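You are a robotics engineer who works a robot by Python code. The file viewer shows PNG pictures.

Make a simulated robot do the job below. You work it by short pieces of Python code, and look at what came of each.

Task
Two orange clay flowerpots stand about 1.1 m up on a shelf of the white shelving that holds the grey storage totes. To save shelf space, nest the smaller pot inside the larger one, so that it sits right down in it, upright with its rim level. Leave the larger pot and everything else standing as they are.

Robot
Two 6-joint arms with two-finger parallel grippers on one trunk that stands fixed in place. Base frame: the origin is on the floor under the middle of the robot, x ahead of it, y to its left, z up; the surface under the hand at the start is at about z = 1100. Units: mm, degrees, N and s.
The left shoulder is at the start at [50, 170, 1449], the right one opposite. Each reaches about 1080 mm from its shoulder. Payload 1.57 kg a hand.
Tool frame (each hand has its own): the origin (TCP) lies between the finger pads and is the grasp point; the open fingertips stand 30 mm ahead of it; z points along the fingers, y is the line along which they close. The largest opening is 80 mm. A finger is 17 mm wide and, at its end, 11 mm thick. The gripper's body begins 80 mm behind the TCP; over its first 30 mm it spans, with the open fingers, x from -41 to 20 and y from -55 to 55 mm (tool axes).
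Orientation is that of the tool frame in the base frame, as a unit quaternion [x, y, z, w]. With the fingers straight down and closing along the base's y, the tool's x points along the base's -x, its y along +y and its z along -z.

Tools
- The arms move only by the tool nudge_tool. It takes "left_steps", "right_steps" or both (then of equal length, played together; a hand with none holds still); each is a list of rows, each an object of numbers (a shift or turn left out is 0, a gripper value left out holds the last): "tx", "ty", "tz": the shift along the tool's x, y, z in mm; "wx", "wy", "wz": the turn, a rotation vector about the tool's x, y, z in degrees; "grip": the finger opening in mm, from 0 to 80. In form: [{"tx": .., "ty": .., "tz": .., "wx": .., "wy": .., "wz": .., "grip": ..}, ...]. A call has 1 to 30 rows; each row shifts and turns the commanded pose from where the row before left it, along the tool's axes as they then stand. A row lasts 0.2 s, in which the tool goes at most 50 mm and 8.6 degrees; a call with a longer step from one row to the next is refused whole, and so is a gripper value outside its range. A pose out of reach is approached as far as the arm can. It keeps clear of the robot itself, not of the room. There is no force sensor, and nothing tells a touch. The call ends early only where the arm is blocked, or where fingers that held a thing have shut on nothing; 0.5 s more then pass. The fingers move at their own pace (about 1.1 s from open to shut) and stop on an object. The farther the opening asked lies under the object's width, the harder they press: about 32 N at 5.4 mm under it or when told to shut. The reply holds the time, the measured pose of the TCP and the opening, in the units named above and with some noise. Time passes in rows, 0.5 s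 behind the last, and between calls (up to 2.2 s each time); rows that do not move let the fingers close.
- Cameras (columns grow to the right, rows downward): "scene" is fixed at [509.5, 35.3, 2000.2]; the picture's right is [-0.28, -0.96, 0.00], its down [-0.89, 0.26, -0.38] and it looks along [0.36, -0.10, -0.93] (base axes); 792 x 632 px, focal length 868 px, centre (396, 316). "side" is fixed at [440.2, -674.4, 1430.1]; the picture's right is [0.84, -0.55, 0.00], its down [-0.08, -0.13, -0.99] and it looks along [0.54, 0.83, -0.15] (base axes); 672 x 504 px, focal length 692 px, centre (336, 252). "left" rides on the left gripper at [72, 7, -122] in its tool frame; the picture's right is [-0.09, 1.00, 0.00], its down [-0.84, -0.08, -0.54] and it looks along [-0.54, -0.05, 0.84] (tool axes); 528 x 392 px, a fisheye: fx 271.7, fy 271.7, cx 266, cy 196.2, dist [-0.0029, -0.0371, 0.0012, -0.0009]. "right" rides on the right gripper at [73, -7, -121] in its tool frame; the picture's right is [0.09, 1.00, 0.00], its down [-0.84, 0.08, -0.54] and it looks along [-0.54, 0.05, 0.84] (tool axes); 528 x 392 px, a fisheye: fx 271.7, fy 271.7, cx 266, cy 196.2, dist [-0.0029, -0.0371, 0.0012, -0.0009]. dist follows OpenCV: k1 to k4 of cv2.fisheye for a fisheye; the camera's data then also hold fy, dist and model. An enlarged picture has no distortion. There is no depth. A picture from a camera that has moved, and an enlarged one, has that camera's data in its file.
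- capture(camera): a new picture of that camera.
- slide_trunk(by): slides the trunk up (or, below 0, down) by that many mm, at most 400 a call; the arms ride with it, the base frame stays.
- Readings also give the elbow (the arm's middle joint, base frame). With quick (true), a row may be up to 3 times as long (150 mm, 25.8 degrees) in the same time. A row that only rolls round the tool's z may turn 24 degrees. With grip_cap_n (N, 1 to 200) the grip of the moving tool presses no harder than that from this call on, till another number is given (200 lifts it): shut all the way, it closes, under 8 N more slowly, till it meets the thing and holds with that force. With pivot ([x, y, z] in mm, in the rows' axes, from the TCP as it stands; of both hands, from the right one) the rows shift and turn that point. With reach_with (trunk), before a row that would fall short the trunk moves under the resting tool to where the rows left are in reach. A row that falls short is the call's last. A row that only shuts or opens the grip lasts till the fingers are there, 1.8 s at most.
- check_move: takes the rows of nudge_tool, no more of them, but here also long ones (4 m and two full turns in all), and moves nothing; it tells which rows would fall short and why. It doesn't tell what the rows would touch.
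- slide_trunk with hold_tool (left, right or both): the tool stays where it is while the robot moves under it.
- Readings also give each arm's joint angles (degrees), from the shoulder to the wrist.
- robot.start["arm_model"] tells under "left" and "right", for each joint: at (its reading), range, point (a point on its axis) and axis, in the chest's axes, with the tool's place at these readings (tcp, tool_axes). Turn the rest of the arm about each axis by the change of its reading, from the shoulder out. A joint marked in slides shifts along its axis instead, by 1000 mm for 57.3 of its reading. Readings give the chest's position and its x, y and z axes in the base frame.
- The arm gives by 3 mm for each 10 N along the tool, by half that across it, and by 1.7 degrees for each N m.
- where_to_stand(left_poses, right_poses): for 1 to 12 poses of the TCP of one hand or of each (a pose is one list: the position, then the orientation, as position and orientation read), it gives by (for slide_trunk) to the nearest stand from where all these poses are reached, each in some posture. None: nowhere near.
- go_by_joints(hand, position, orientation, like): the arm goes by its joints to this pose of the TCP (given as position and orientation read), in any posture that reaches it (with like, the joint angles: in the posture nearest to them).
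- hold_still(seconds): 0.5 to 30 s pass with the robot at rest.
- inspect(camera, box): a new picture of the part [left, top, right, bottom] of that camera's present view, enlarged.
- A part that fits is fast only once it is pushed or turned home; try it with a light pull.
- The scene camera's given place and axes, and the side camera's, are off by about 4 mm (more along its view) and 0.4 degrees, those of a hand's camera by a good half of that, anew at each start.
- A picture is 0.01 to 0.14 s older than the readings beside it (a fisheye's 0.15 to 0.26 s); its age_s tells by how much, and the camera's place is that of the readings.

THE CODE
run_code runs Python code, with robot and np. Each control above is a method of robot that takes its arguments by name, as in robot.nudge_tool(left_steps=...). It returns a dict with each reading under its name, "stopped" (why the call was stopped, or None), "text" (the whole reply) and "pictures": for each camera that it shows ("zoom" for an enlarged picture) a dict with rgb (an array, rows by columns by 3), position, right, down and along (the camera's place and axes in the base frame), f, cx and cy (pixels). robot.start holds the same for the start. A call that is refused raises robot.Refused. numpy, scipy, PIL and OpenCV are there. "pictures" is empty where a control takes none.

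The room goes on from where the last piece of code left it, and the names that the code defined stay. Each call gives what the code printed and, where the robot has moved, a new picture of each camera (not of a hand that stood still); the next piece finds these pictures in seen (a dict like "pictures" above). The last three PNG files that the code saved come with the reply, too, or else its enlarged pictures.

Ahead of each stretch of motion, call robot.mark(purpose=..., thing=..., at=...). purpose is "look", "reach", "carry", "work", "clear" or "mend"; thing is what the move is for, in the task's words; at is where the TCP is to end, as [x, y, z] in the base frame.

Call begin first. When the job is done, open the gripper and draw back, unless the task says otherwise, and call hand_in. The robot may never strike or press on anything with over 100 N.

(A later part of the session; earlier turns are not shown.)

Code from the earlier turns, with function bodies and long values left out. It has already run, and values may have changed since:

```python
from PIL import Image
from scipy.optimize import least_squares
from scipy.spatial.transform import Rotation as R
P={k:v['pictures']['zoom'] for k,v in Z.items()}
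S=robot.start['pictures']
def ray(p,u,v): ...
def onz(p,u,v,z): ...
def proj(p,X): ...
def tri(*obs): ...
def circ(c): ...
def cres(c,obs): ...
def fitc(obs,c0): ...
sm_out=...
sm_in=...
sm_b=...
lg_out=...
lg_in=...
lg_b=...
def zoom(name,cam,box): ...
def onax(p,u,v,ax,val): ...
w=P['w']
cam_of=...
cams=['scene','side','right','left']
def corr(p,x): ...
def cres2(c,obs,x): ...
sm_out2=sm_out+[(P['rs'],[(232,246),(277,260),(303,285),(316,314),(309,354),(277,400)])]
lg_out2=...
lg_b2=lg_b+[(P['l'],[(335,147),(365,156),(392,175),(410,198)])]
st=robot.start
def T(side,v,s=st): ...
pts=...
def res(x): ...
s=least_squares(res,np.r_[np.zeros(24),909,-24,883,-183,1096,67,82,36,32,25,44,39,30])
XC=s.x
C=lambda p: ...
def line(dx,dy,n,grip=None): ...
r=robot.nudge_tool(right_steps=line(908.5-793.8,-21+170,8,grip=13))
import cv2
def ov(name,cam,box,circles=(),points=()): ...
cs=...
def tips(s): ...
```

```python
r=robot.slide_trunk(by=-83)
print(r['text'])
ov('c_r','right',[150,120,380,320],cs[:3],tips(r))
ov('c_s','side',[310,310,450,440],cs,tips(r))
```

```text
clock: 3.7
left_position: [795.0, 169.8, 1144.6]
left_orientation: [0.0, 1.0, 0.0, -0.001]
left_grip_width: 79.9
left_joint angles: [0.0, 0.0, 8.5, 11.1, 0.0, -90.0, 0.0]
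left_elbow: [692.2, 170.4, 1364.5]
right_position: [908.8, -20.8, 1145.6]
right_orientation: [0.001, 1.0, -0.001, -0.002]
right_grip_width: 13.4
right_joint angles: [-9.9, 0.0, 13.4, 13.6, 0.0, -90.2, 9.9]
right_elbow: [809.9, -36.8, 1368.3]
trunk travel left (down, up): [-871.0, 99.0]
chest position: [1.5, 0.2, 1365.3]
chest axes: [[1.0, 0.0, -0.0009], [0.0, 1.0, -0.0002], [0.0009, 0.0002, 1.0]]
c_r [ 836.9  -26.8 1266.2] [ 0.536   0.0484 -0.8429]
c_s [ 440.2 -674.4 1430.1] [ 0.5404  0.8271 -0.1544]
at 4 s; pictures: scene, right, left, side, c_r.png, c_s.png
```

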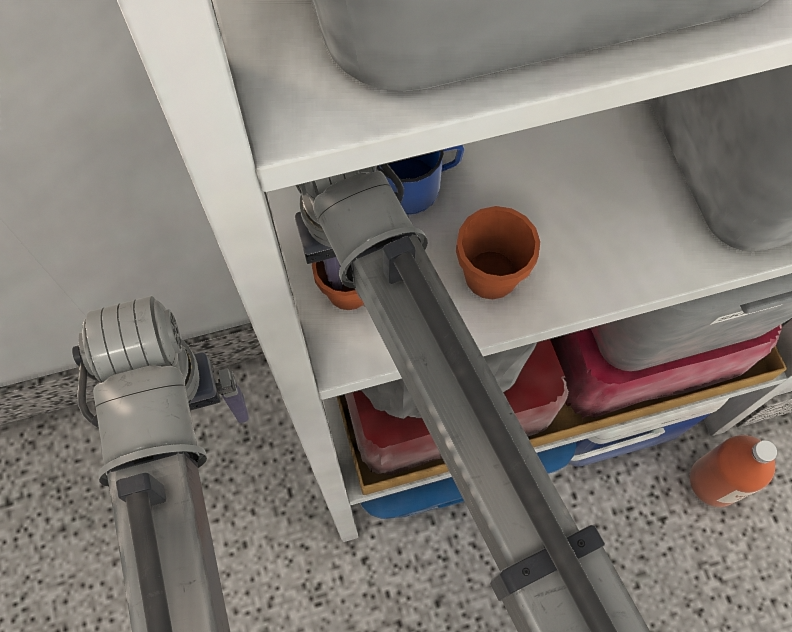

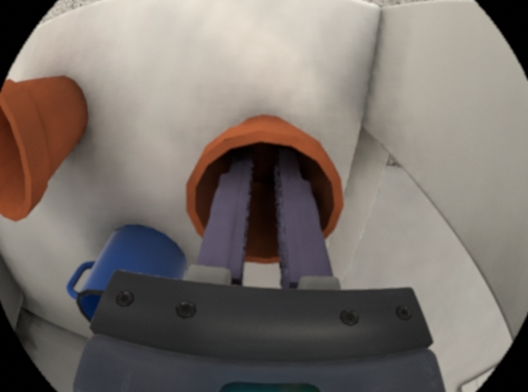

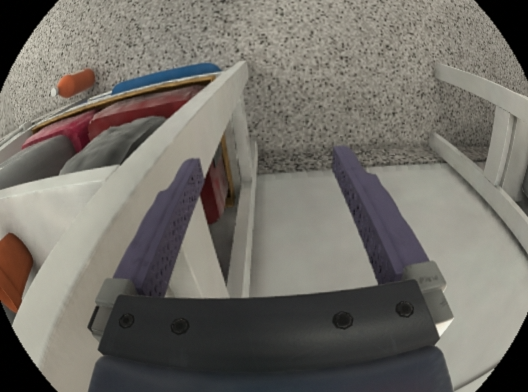

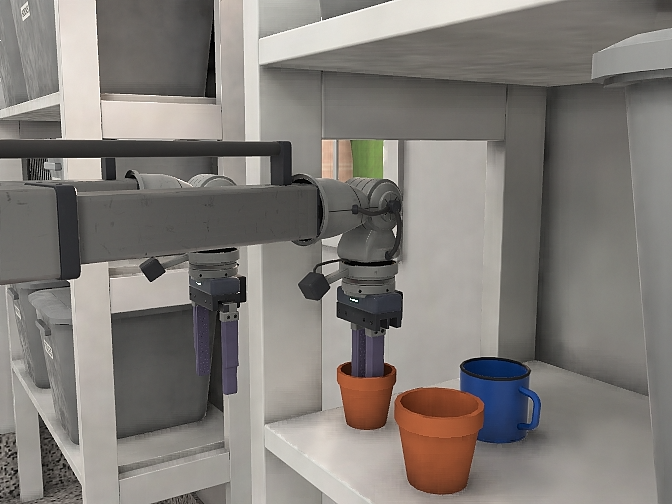

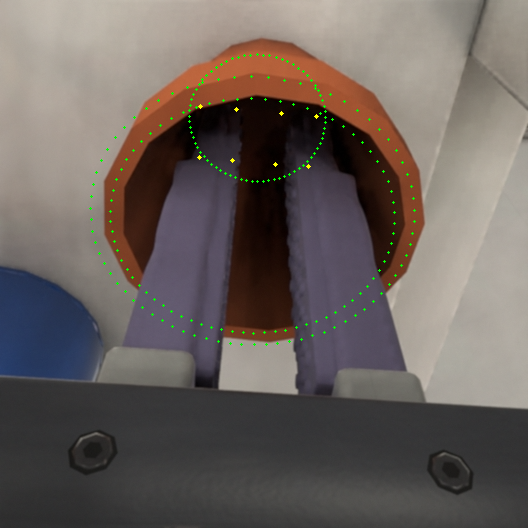

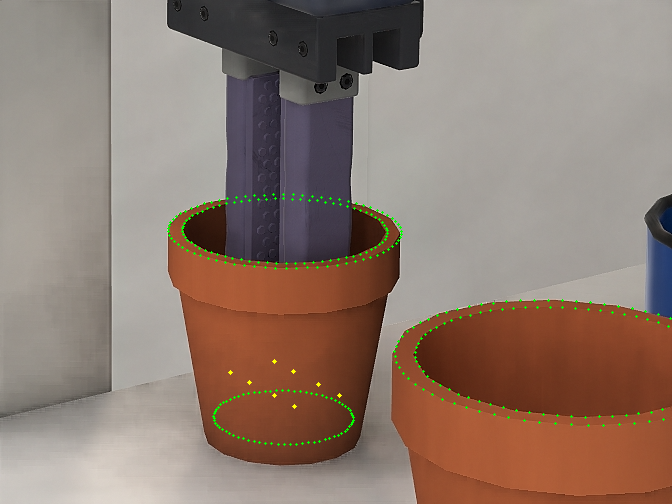

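```python
r=robot.nudge_tool(right_steps=[dict(grip=30),dict()],grip_cap_n=20)
print(r['text'])
ov('d_r','right',[150,120,380,320],cs[:2])
ov('d_s','side',[310,310,450,440],cs,tips(r))
```

```text
clock: 9.0
left_position: [795.4, 169.7, 1144.3]
left_orientation: [0.0, 1.0, 0.001, -0.001]
left_grip_width: 79.9
left_joint angles: [0.0, 0.0, 8.5, 11.1, 0.0, -90.0, 0.0]
left_elbow: [692.2, 170.4, 1364.5]
right_position: [910.1, -20.0, 1144.7]
right_orientation: [0.0, 1.0, -0.002, 0.001]
right_grip_width: 22.9
right_joint angles: [-10.0, 0.0, 13.4, 13.6, -0.2, -89.8, 10.0]
right_elbow: [807.7, -35.9, 1366.6]
right joints allow a turn about the tool's z of: [160.0, -180.0]
trunk travel left (down, up): [-871.0, 99.0]
chest position: [1.8, 0.2, 1365.3]
chest axes: [[1.0, 0.0, -0.0012], [0.0, 1.0, -0.0002], [0.0012, 0.0002, 1.0]]
d_r [ 836.6  -26.6 1264.8] [ 0.542   0.0478 -0.839 ]
d_s [ 440.2 -674.4 1430.1] [ 0.5404  0.8271 -0.1544]
at 10 s; pictures: scene, right, side, d_r.png, d_s.png
```

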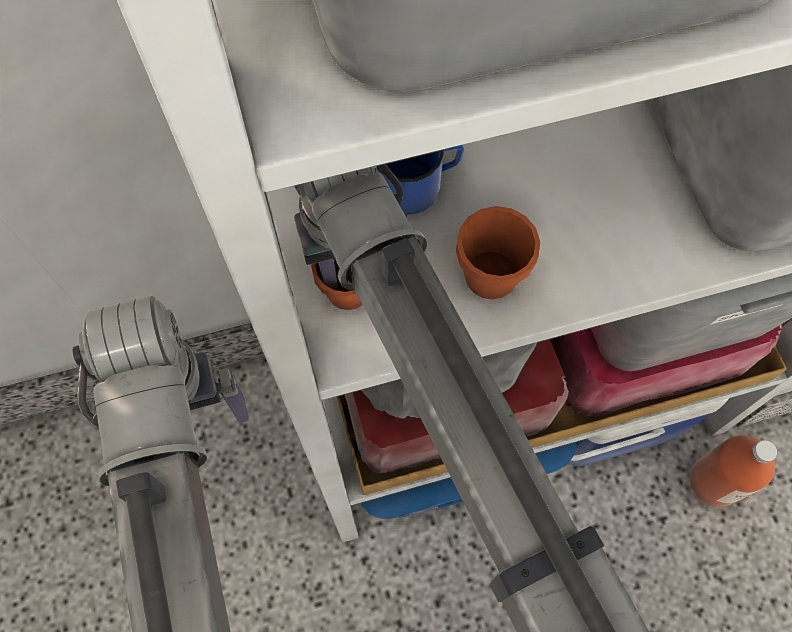

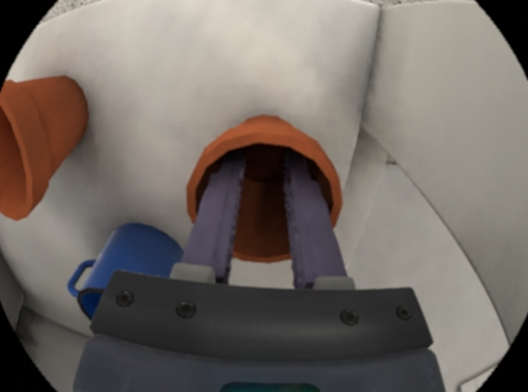

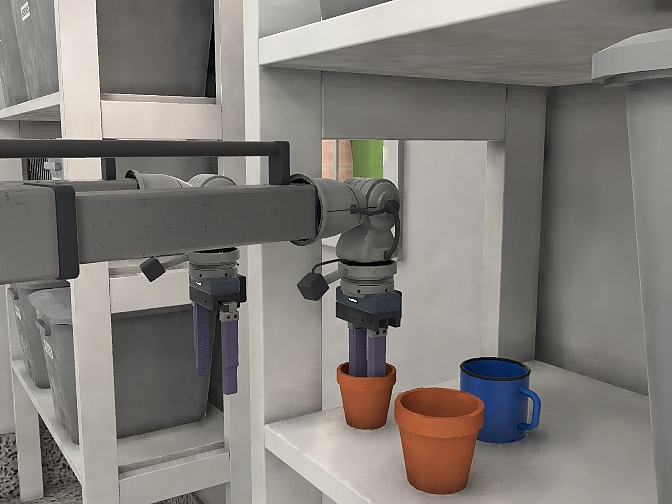

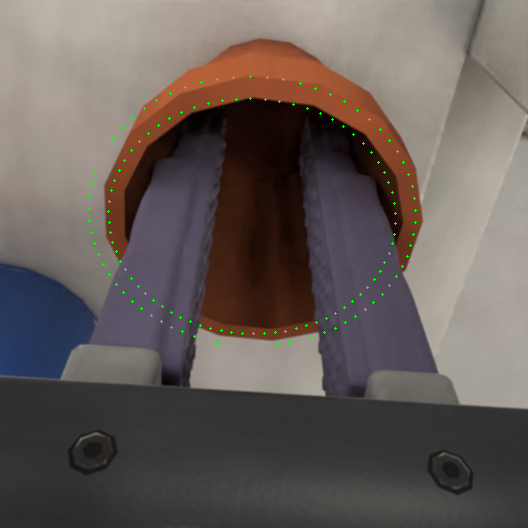

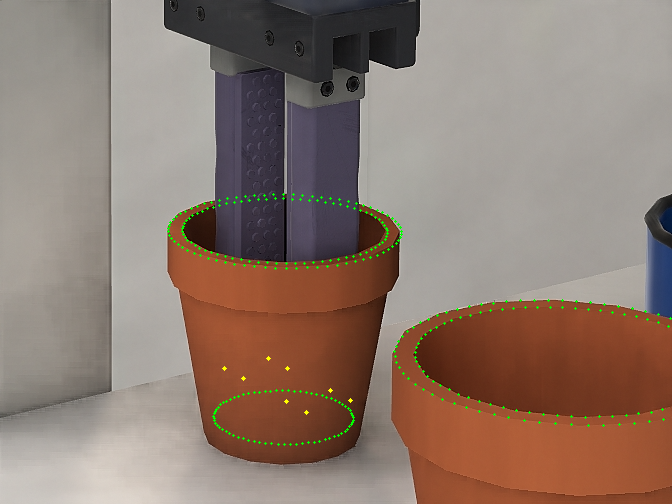

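```python
robot.mark(purpose='carry',thing='smaller pot',at=[882,-180,1152])
r=robot.slide_trunk(by=97)
print(r['text'])
c2=[(908.5,-20.8,1165.4+97,36),(908.5,-20.8,1165.4+97,31.7),(908.5,-20.8,1098.7+97,24.3)]
ov('e_r','right',[150,120,380,320],c2[:2])
ov('e_s','side',[300,260,440,400],c2+cs[3:5])
```

```text
clock: 11.4
left_position: [795.7, 171.0, 1241.3]
left_orientation: [0.0, 1.0, 0.001, -0.001]
left_grip_width: 79.9
left_joint angles: [0.0, 0.0, 8.5, 11.1, 0.0, -90.0, 0.0]
left_elbow: [692.3, 170.3, 1461.3]
right_position: [908.9, -19.0, 1241.6]
right_orientation: [0.0, 1.0, -0.002, 0.001]
right_grip_width: 22.9
right_joint angles: [-10.0, 0.0, 13.3, 13.6, -0.2, -89.8, 10.0]
right_elbow: [808.9, -36.9, 1462.8]
trunk travel left (down, up): [-968.0, 2.0]
chest position: [1.0, 1.1, 1462.7]
chest axes: [[1.0, 0.0, -0.0014], [0.0, 1.0, -0.0002], [0.0014, 0.0002, 1.0]]
e_r [ 836.2  -27.3 1362.3] [ 0.5414  0.0474 -0.8394]
e_s [ 440.2 -674.4 1430.1] [ 0.5404  0.8271 -0.1544]
at 12 s; pictures: scene, right, left, side, e_r.png, e_s.png
```

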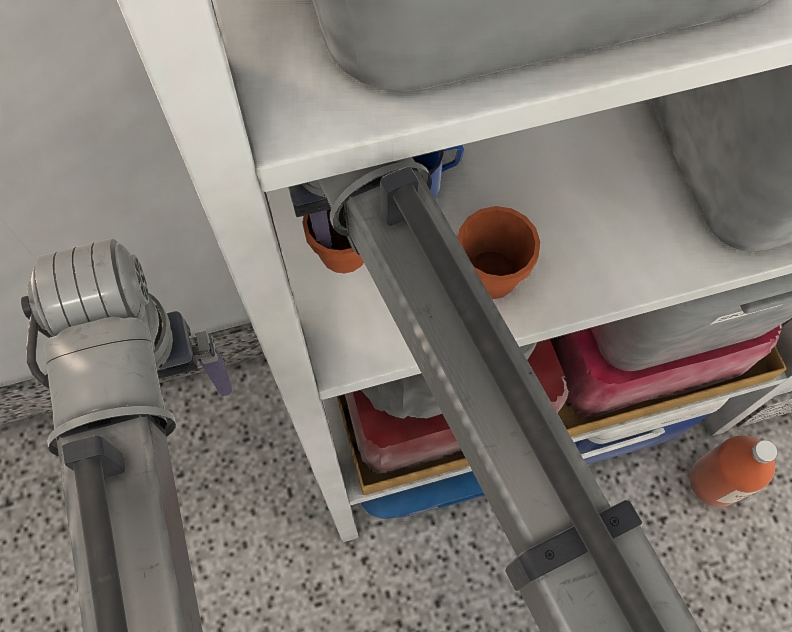

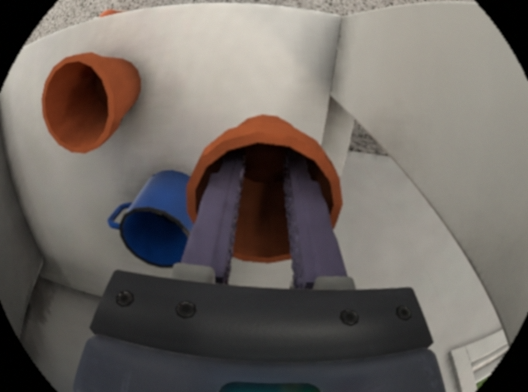

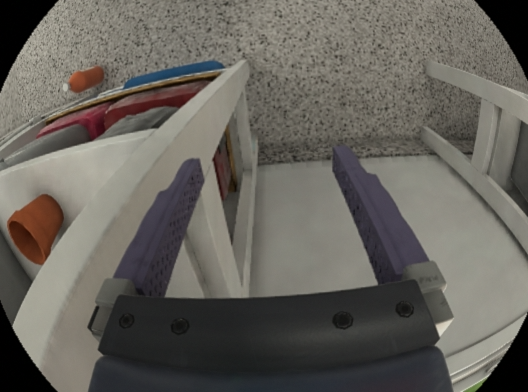

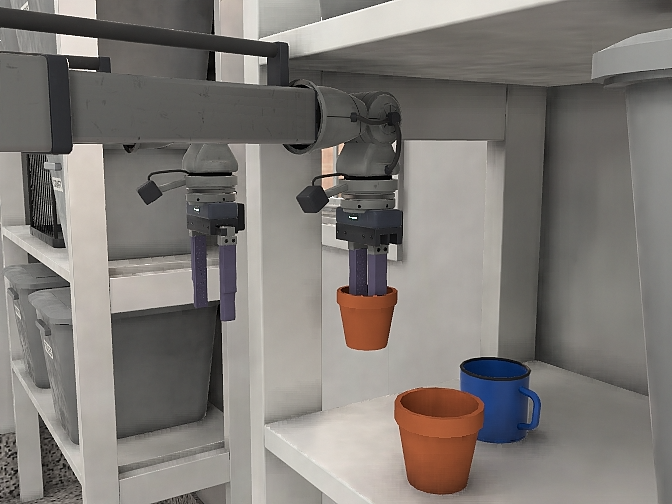

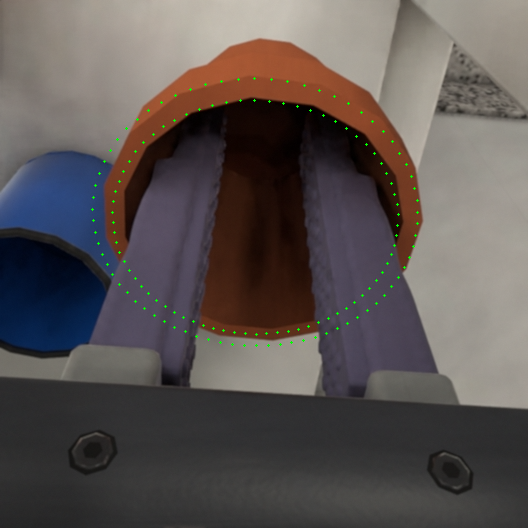

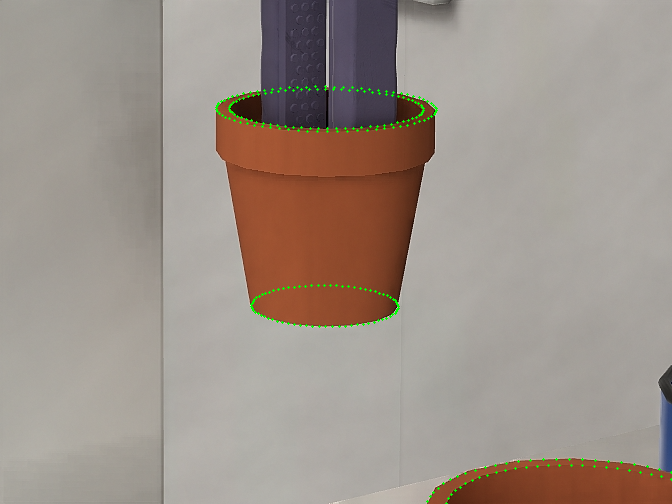

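```python
r=robot.nudge_tool(right_steps=line(-26,-159.6,8))
print(r['text'])
c2=[(882.2,-180.2,1165.4+97,36),(882.2,-180.2,1165.4+97,31.7),(882.2,-180.2,1098.7+97,24.3)]
ov('g_r','right',[180,70,350,270],c2[:2]+cs[3:5])
ov('g_s','side',[360,280,520,450],c2+cs[3:5])
ov('g_l','left',[0,180,120,340],c2+cs[3:5])
```

```text
clock: 16.1
left_position: [794.2, 170.6, 1241.6]
left_orientation: [0.0, 1.0, 0.001, -0.001]
left_grip_width: 79.9
left_joint angles: [0.0, 0.0, 8.5, 11.1, 0.0, -90.0, 0.0]
left_elbow: [692.3, 170.3, 1461.3]
right_position: [883.7, -179.9, 1242.5]
right_orientation: [0.0, 1.0, -0.002, 0.001]
right_grip_width: 22.9
right_joint angles: [0.6, 0.0, 12.2, 12.5, -0.2, -89.8, -0.6]
right_elbow: [782.6, -177.4, 1462.0]
right joints allow a turn about the tool's z of: [170.0, -170.0]
trunk travel left (down, up): [-968.0, 2.0]
chest position: [0.7, 0.8, 1462.8]
chest axes: [[1.0, 0.0, -0.0012], [0.0, 1.0, 0.0], [0.0012, 0.0, 1.0]]
g_r [ 811.4 -186.6 1363.3] [ 0.5413  0.0455 -0.8396]
g_s [ 440.2 -674.4 1430.1] [ 0.5404  0.8271 -0.1544]
g_l [ 721.5  177.2 1362.5] [ 0.536  -0.051  -0.8427]
at 17 s; pictures: scene, right, side, g_r.png, g_s.png, g_l.png
```

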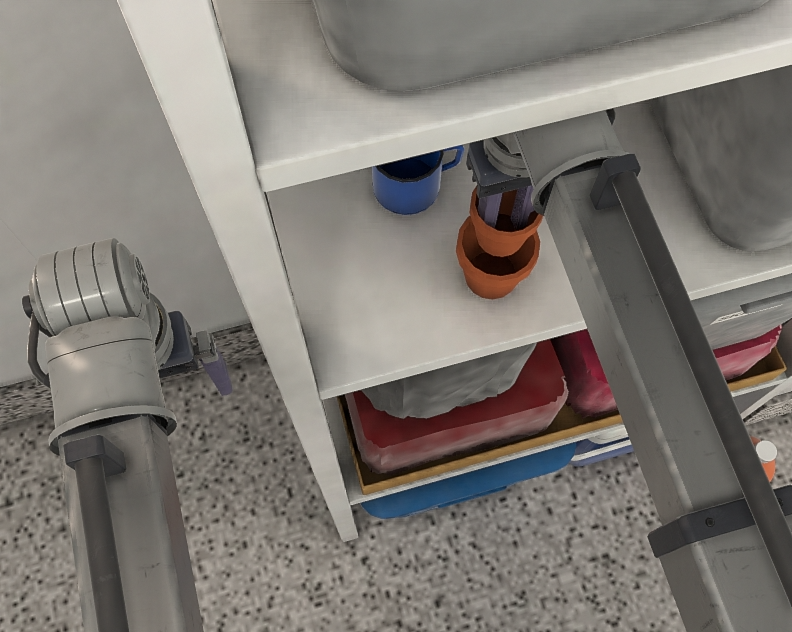

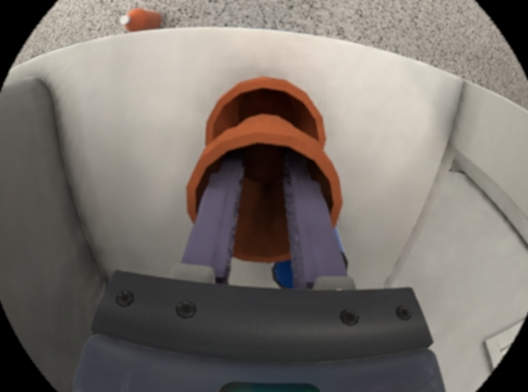

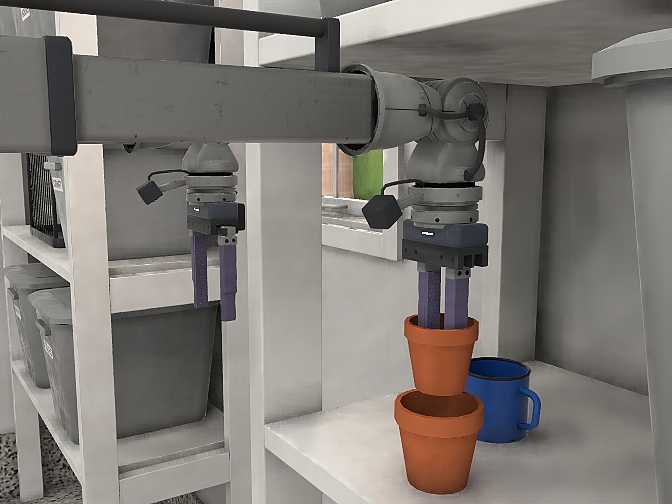

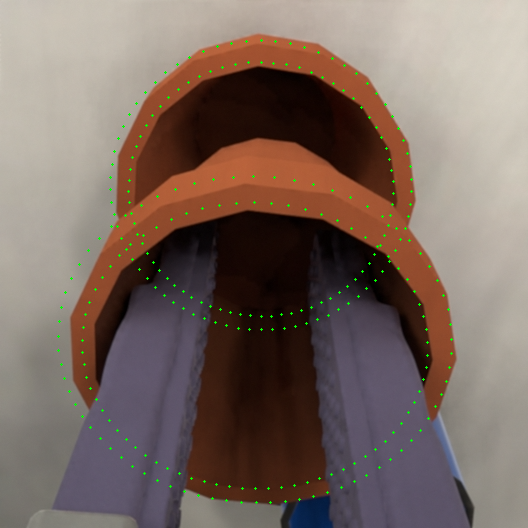

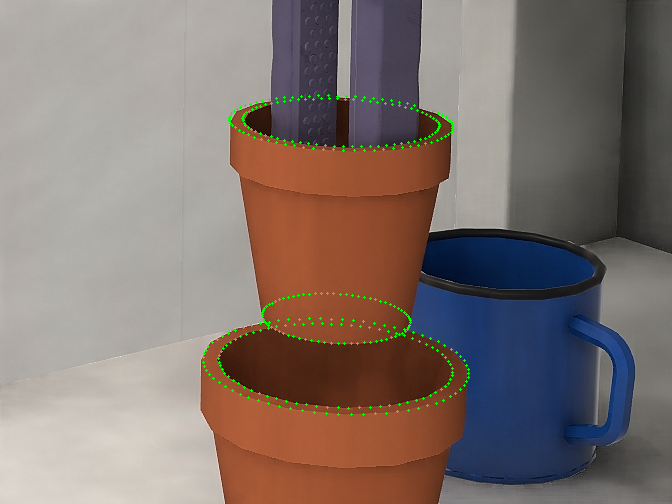

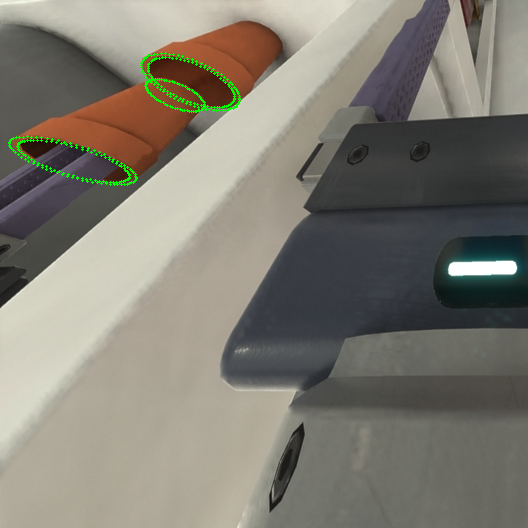

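```python
r=robot.slide_trunk(by=-82)
print(r['text'])
def sm(dz): return [(882.2,-180.2,1165.4+dz,36),(882.2,-180.2,1165.4+dz,31.7)]
ov('h_r','right',[180,70,350,270])
ov('h_s','side',[380,330,500,450],sm(15)+cs[3:4],[T('right',[8.5,-11.45,-68],r)])
ov('h_c','scene',[440,190,560,310],sm(15)+cs[3:4])
```

```text
clock: 20.6
left_position: [793.5, 168.9, 1171.4]
left_orientation: [0.0, 1.0, 0.001, -0.001]
left_grip_width: 79.9
left_joint angles: [0.0, 0.0, 8.5, 11.1, 0.0, -90.0, 0.0]
left_elbow: [695.1, 170.6, 1392.4]
right_position: [883.9, -179.5, 1171.1]
right_orientation: [0.0, 1.0, -0.002, 0.002]
right_grip_width: 21.9
right_joint angles: [0.6, 0.0, 12.2, 12.5, -0.2, -89.8, -0.6]
right_elbow: [782.0, -176.9, 1396.0]
trunk travel left (down, up): [-898.0, 72.0]
chest position: [1.9, 0.3, 1391.8]
chest axes: [[1.0, 0.0, -0.001], [0.0, 1.0, 0.0], [0.001, 0.0, 1.0]]
stopped: the arm was blocked; the commanded pose is now the measured one
h_r [ 811.4 -186.3 1292.8] [ 0.5406  0.0475 -0.8399]
h_s [ 440.2 -674.4 1430.1] [ 0.5404  0.8271 -0.1544]
h_c [ 509.5   35.3 2000.2] [ 0.3625 -0.1046 -0.9261]
at 21 s; pictures: scene, right, left, side, h_r.png, h_s.png, h_c.png
```

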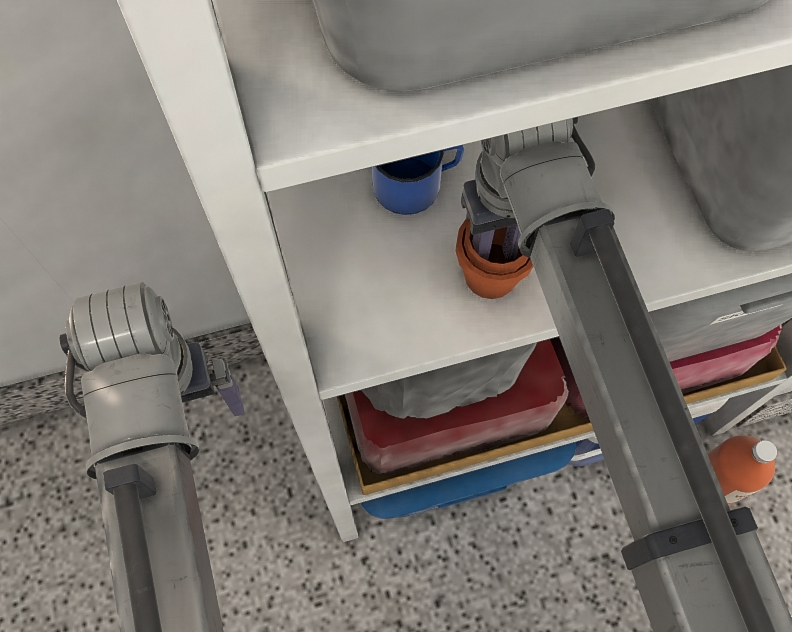

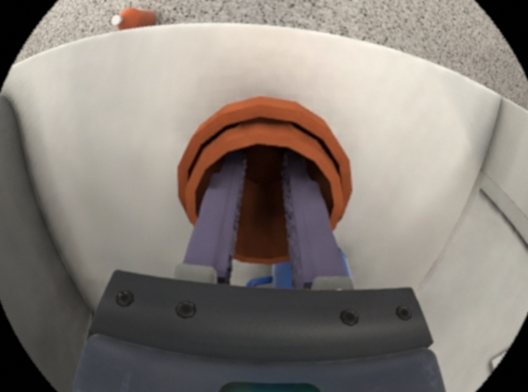

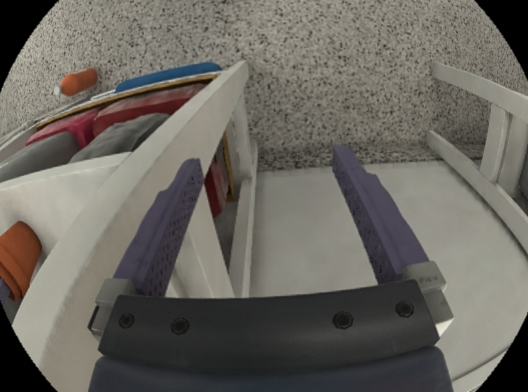

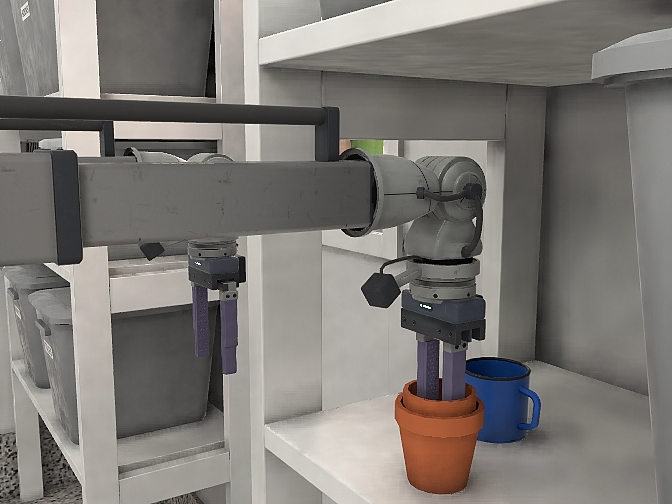

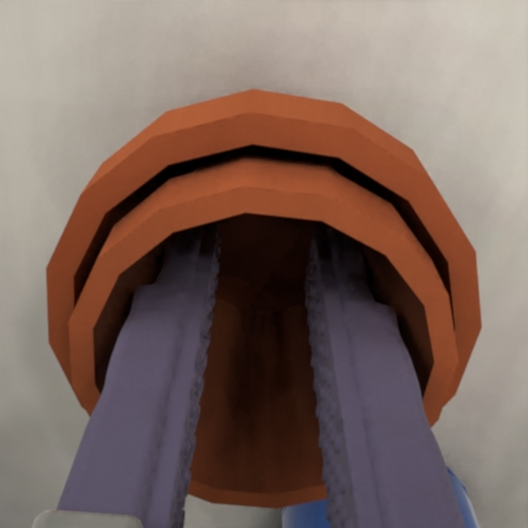

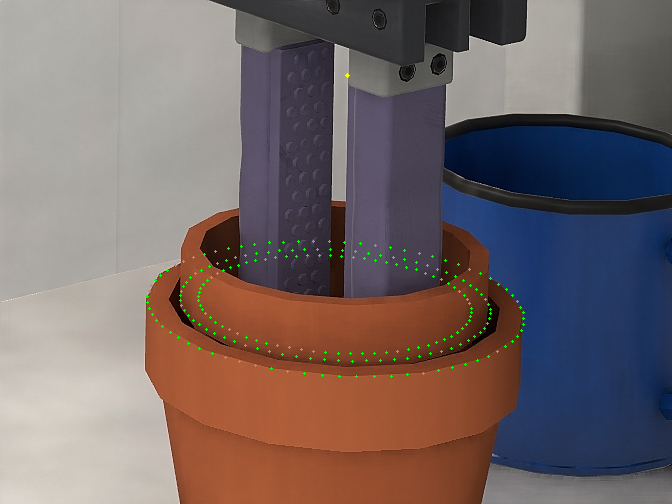

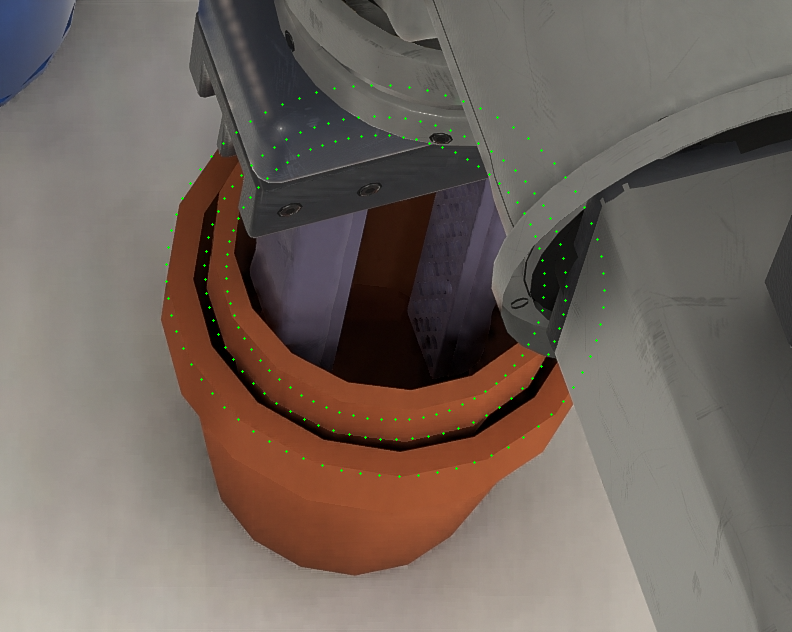

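```python
def bright(name,g=0.55):
    im=P[name]['rgb'].astype(float)/255
    Image.fromarray((255*im**g).astype(np.uint8)).save(name+'.png')
zoom('i_s','side',[388,368,492,446])['cam']='side'
zoom('i_l','left',[0,210,70,310])['cam']='left'
bright('i_s',0.8);bright('i_l',0.7);bright('g_r',0.45)
```

```text
at 21 s; pictures: i_s.png, i_l.png, g_r.png
```

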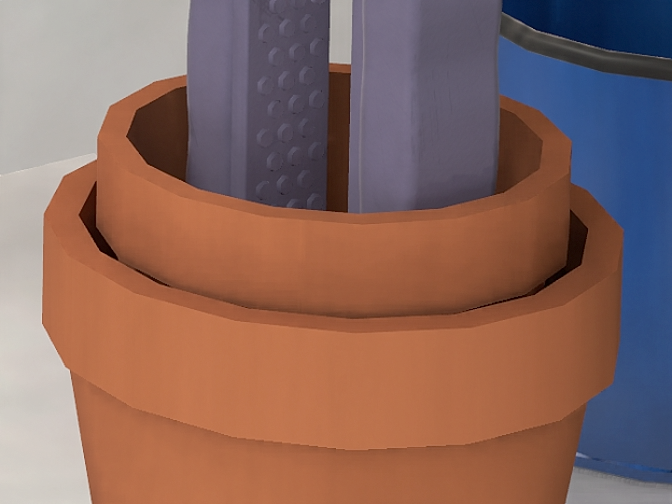

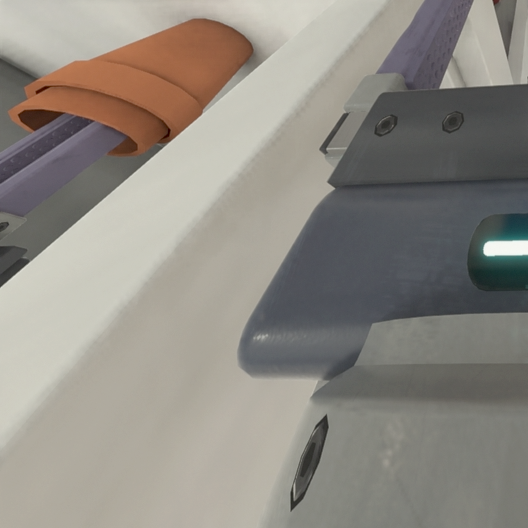

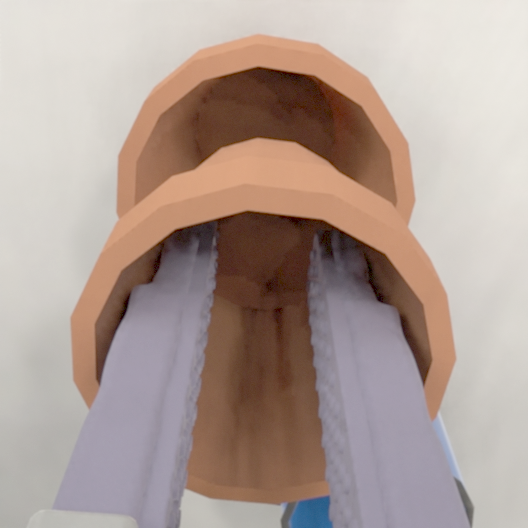

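```python
zoom('j_s','side',[320,330,550,504])['cam']='side'
zoom('j_c','scene',[300,170,550,330])['cam']='scene'
def red(p):
    a=p['rgb'].astype(np.float32);return a[...,0]-a[...,2]
def shift(a,b,box):
    l,t,rr,bb=box;A=red(a)[t:bb,l:rr];B=red(b)[t:bb,l:rr]
    M=np.eye(2,3,dtype=np.float32)
    _,M=cv2.findTransformECC(A,B,M,cv2.MOTION_TRANSLATION,(3,100,1e-6),None,3);return M[:,2]
print('large pot shift px side',shift(P['sd'],P['j_s'],(220,350,460,495)),'scene',shift(P['b_c'],P['j_c'],(540,430,690,490)))
x=XC
def fit3(obs,rad,c0):
    s=least_squares(lambda c:cres2(np.r_[c,rad],obs,XC),c0);return s.x.round(1),s.fun.round(1)
print('small',fit3([(P['i_s'],[(98,137),(112,105),(154,81),(115,167),(173,196),(259,216),(355,224),(448,218),(523,201),(567,174),(572,143),(540,113)]),(P['h_c'],[(210,251),(219,309),(253,358),(301,394),(348,407),(413,413),(477,398),(530,366)])],36,[882,-180,1192]))
print('large',fit3([(P['i_s'],[(44,213),(64,176),(66,252),(135,291),(235,321),(356,332),(469,327),(562,304),(616,269),(623,229),(588,191)]),(P['h_c'],[(167,258),(162,319),(182,365),(218,409),(322,466),(403,477),(480,460),(548,421)])],43.6,[882,-180,1180]))
for n,pp in (('g_r',[(249,211),(321,219),(383,253),(424,306),(432,359),(178,230),(122,272),(95,325),(97,375)]),('h_r',[(247,213),(321,222),(383,255),(425,309),(433,363),(177,232),(121,275),(93,329),(95,379)])):
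    print(n,fit3([(P[n],pp)],31.7,[882,-180,P[n]['position'][2]-100])[0]-P[n]['position'])
```

```text
large pot shift px side [ 0.54120475 -0.6508658 ] scene [-8.441537   2.5853112]
small (array([ 881.8, -179.8, 1193. ]), array([-0.7, -0.5, -0. , -0. , -0. , -0.2, -0.2, -0.3, -0.2,  0.2,  0.5,
        0.1, -0.5,  0.6,  0.7,  0.8, -0.1, -0. ,  0.1,  0.6]))
large (array([ 882.3, -179.5, 1179.7]), array([-0.2, -0. , -0.4, -0.4,  0. , -0.1,  0.1,  0.1,  0.5,  0.7,  0.5,
       -0.9,  1.2,  0.9,  0.5, -0.2,  0.2,  0.2,  1. ]))
g_r [  72.6    8.1 -102.4]
h_r [  72.5    8.3 -101.2]
at 21 s; pictures: j_s.png, j_c.png
```

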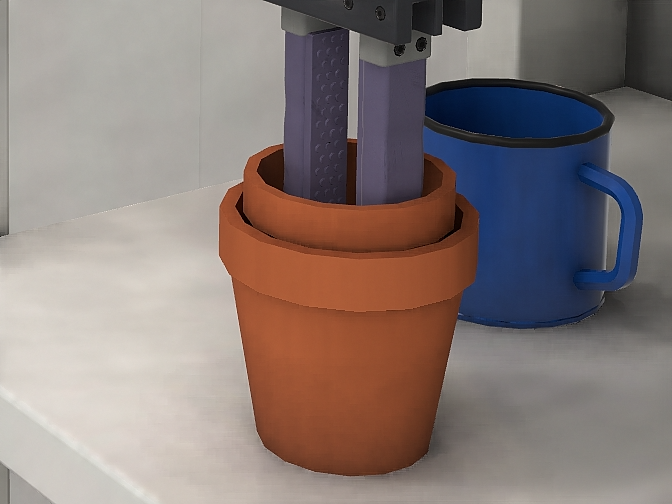

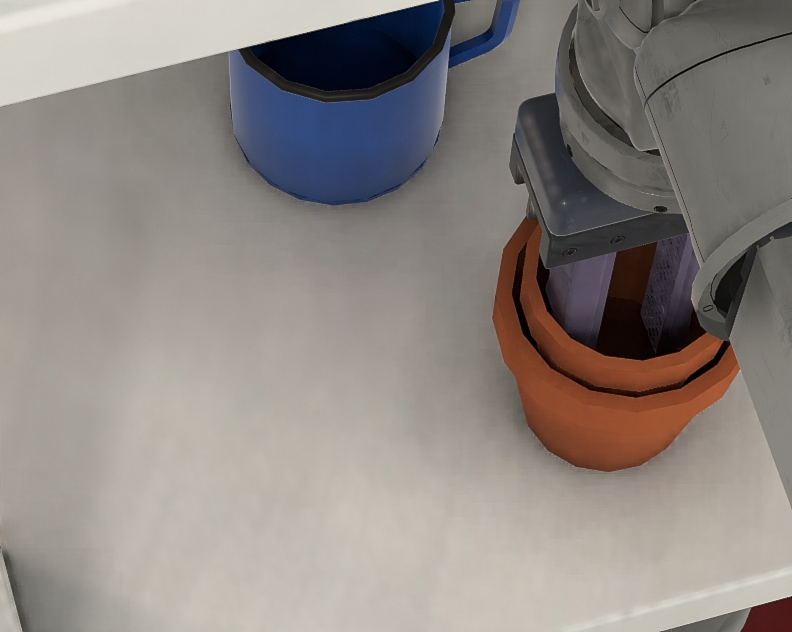

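```python
robot.mark(purpose='carry',thing='smaller pot',at=[883,-180,1165])
r=robot.nudge_tool(right_steps=[dict()],grip_cap_n=5)
print(r['clock'],r['right_position'],r['right_grip_width'],r['stopped'])
zoom('k0','side',[388,368,492,446])['cam']='side'
d=np.abs(P['k0']['rgb'].astype(float)-P['i_s']['rgb']).mean();print('change',d)
if d<6:
    r=robot.slide_trunk(by=-6)
    print(r['text'])
    zoom('k1','side',[388,368,492,446])['cam']='side'
    zoom('k_r','right',[180,70,350,270])['cam']='right'
```

```text
21.6 [883.8, -179.5, 1171.1] 18.9 None
change 3.2558204994960946
clock: 22.4
left_position: [792.8, 171.0, 1166.8]
left_orientation: [0.0, 1.0, 0.001, 0.0]
left_grip_width: 79.9
left_joint angles: [0.0, 0.0, 8.5, 11.1, 0.0, -90.0, 0.0]
left_elbow: [692.1, 170.5, 1386.6]
right_position: [882.9, -178.6, 1167.6]
right_orientation: [0.001, 1.0, -0.002, 0.004]
right_grip_width: 18.0
right_joint angles: [0.6, 0.0, 12.3, 12.5, -0.2, -89.6, -0.6]
right_elbow: [782.5, -176.8, 1385.3]
trunk travel left (down, up): [-892.0, 78.0]
chest position: [-1.6, 0.6, 1386.6]
chest axes: [[1.0, 0.0, 0.0008], [0.0, 1.0, -0.0003], [-0.0008, 0.0003, 1.0]]
at 22 s; pictures: scene, right, left, side, k0.png, k1.png, k_r.png
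```

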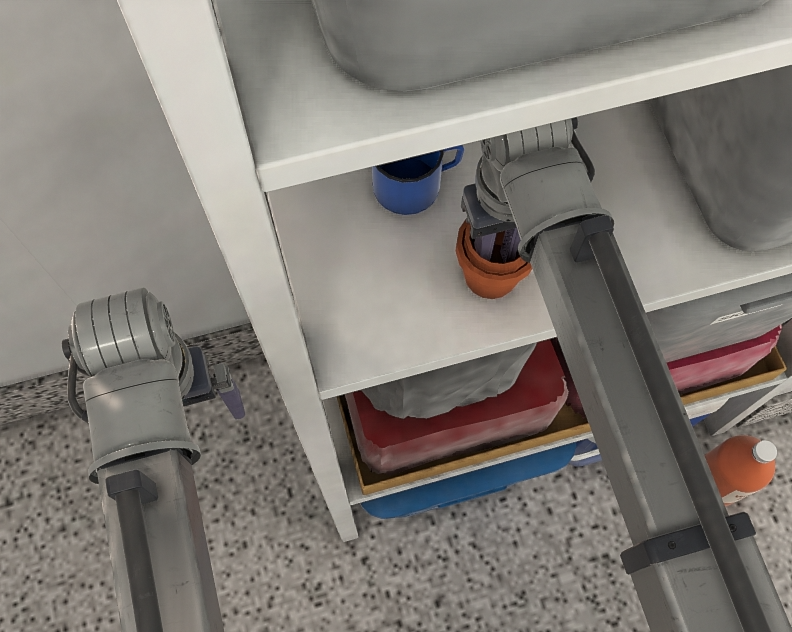

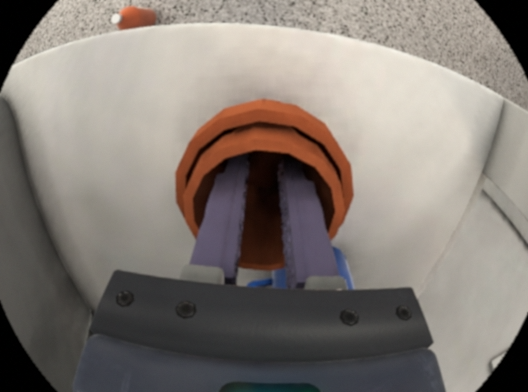

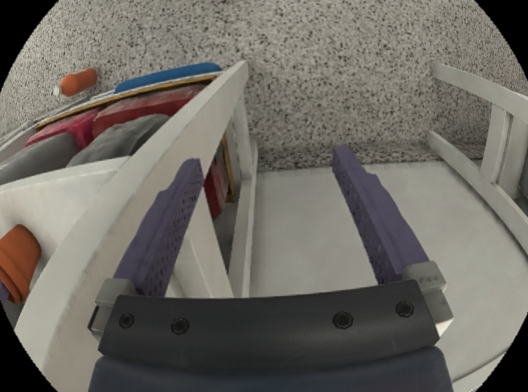

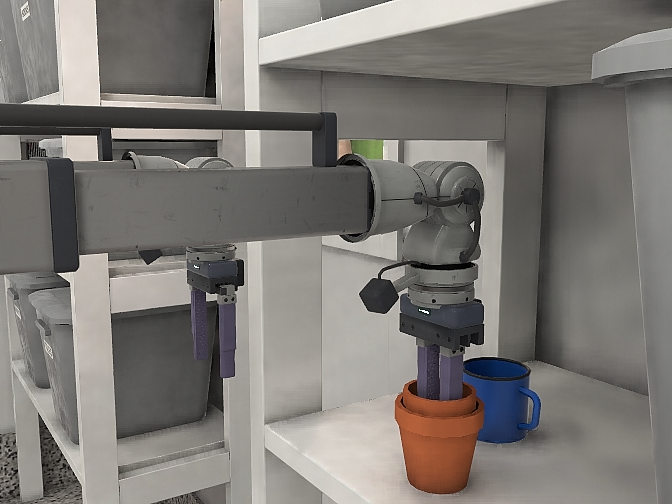

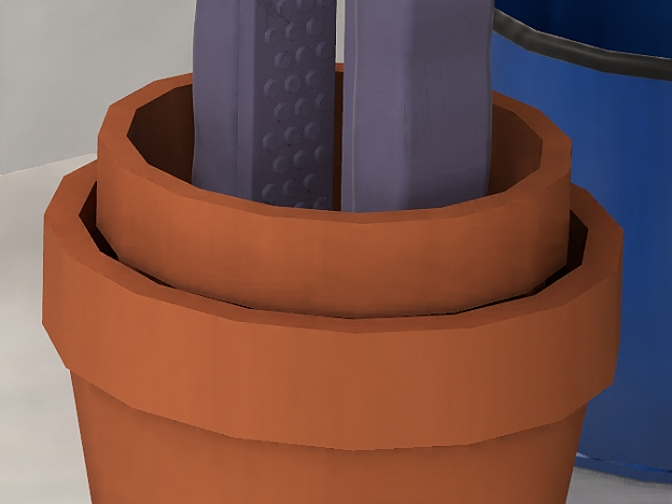

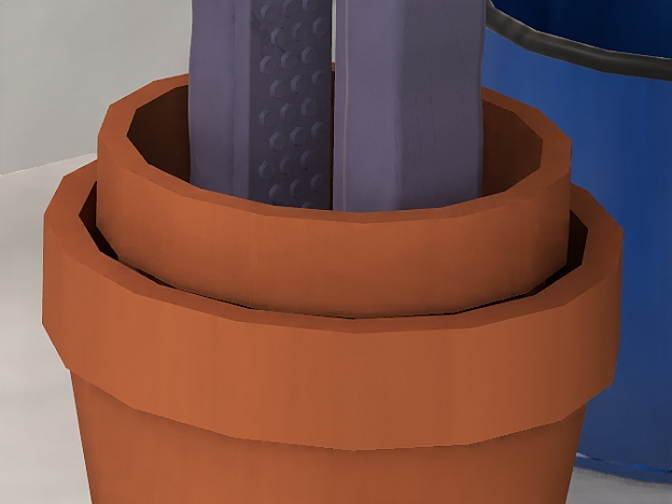

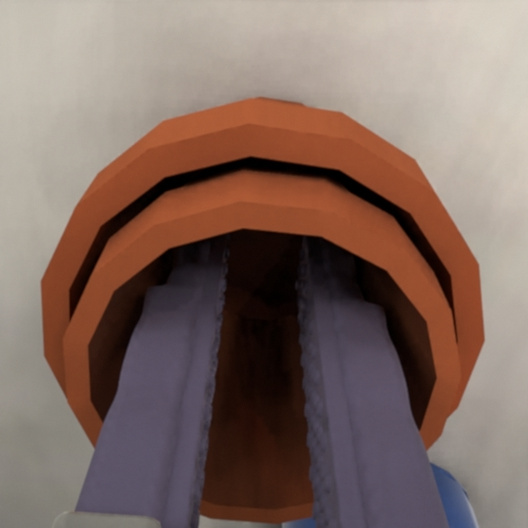

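```python
p=zoom('m','side',[388,368,492,446]);p['cam']='side'
a=(255*(p['rgb']/255.)**0.7).astype(np.uint8)
L=cv2.resize(a[170:330,30:230],None,fx=4,fy=4,interpolation=cv2.INTER_CUBIC)
Rr=cv2.resize(a[170:330,440:640],None,fx=4,fy=4,interpolation=cv2.INTER_CUBIC)
Image.fromarray(L).save('mL.png');Image.fromarray(Rr).save('mR.png')
```

```text
at 22 s; pictures: m.png, mL.png, mR.png
```

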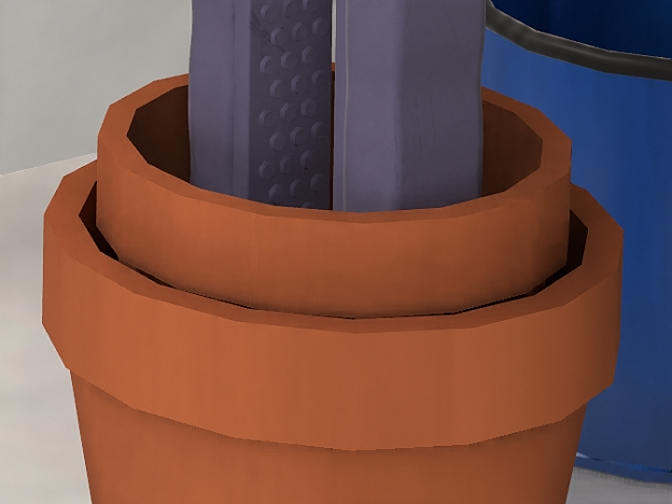

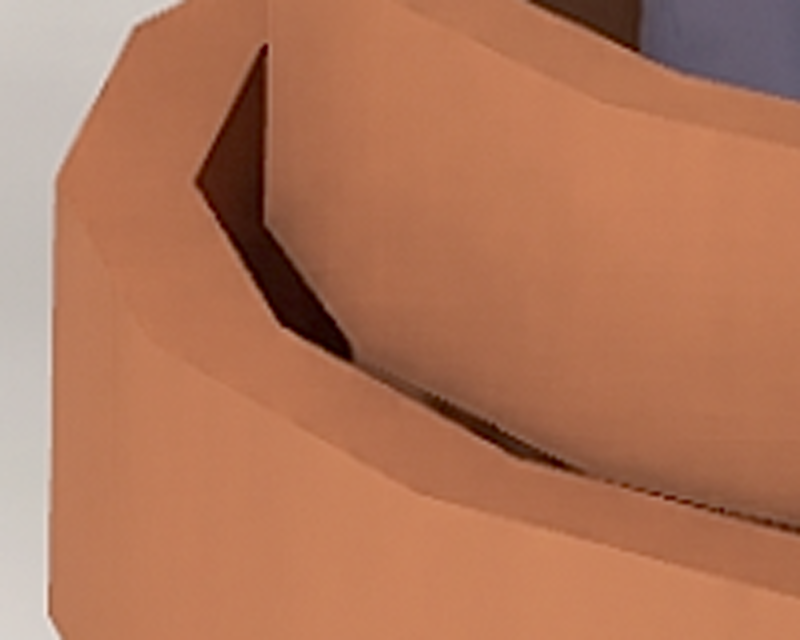

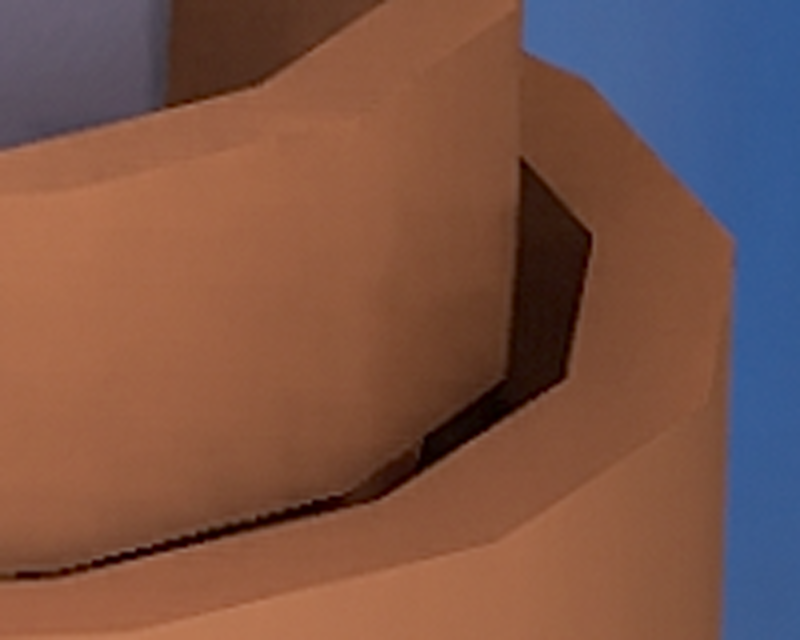

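```python
q=C(P['m'])
fL=lambda u,v:(30+u/4-.375,170+v/4-.375); fR=lambda u,v:(440+u/4-.375,170+v/4-.375)
def poly(obs,fix=None):
    def rr(c):
        out=[]
        for k,uv in obs.items():
            a=np.radians(c[4]+22.5*k);X=[c[0]+c[3]*np.cos(a),c[1]+c[3]*np.sin(a),c[2]]
            out+=list(proj(q,X)[0]-uv)
        out.append(((c[0]-882.2)*0.666+(c[1]+179.6)*0.746)*100)
        return out
    s=least_squares(rr,[882,-180,1180,38,140]);return s.x.round(2),s.fun.round(1)
print('large in',poly({0:fL(195,181),1:fL(280,325),2:fL(520,461),4:(355,319),5:fR(55,576),6:fR(378,498),7:fR(567,377),8:fR(592,237)}))
print('collar bot',poly({0:fL(263,222),1:fL(355,350),4:(355,316.5),5:fR(28,573),6:fR(340,493),7:fR(506,376)}))
print('small top',poly({-2:(154,81),-1:(112,105),0:(98,137),2:fL(605,102),4:(357,224),7:(569,171),8:(572,140)}))
```

```text
large in (array([ 882.47, -179.84, 1179.78,   38.59,  142.89]), array([-0. ,  0.7,  0.6,  0.7,  0. , -0.5, -2. , -0.2,  0.9,  0.1,  0.6,
       -0. , -0.2, -0.1,  0.1, -0.7, -0. ]))
collar bot (array([ 882.47, -179.84, 1178.91,   35.99,  143.88]), array([ 0.1, -2.3, -0.6, -0.6,  0.7,  1.2,  2.7, -0.5, -1.7,  0.7, -1.3,
        1.4,  0. ]))
small top (array([ 882.48, -179.85, 1193.11,   35.85,  144.54]), array([ 1.6, -0.4, -1.5, -0.3, -0.1, -2.2, -1.7, -0. ,  3.8, -0.4, -1.5,
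        1.9, -0.8,  1.3,  0. ]))
at 22 s; pictures: none, as the robot has not moved
```

```python
robot.mark(purpose='clear',thing='smaller pot',at=[743,-175,1241])
r=robot.nudge_tool(right_steps=[dict(grip=12)])
print(r['clock'],r['right_position'],r['right_grip_width'],r['stopped'],r['trunk travel left (down, up)'])
if r['right_grip_width']<14 and not r['stopped']:
    r=robot.slide_trunk(by=75)
    print(r['text'])
zoom('n','side',[370,320,530,500])['cam']='side'
```

```text
24.4 [882.4, -178.3, 1165.4] 11.9 None [-892.0, 78.0]
clock: 25.9
left_position: [794.3, 169.3, 1239.7]
left_orientation: [0.0, 1.0, 0.001, -0.001]
left_grip_width: 79.9
left_joint angles: [0.0, 0.0, 8.5, 11.1, 0.0, -90.0, 0.0]
left_elbow: [695.9, 171.9, 1460.5]
right_position: [883.2, -179.0, 1239.3]
right_orientation: [0.002, 1.0, 0.0, 0.0]
right_grip_width: 11.9
right_joint angles: [0.6, 0.0, 12.2, 12.5, -0.1, -89.8, -0.5]
right_elbow: [781.2, -177.4, 1461.0]
trunk travel left (down, up): [-967.0, 3.0]
chest position: [2.9, -0.4, 1462.1]
chest axes: [[1.0, 0.0, -0.0012], [0.0, 1.0, 0.0], [0.0012, 0.0, 1.0]]
at 26 s; pictures: scene, right, left, side, n.png
```

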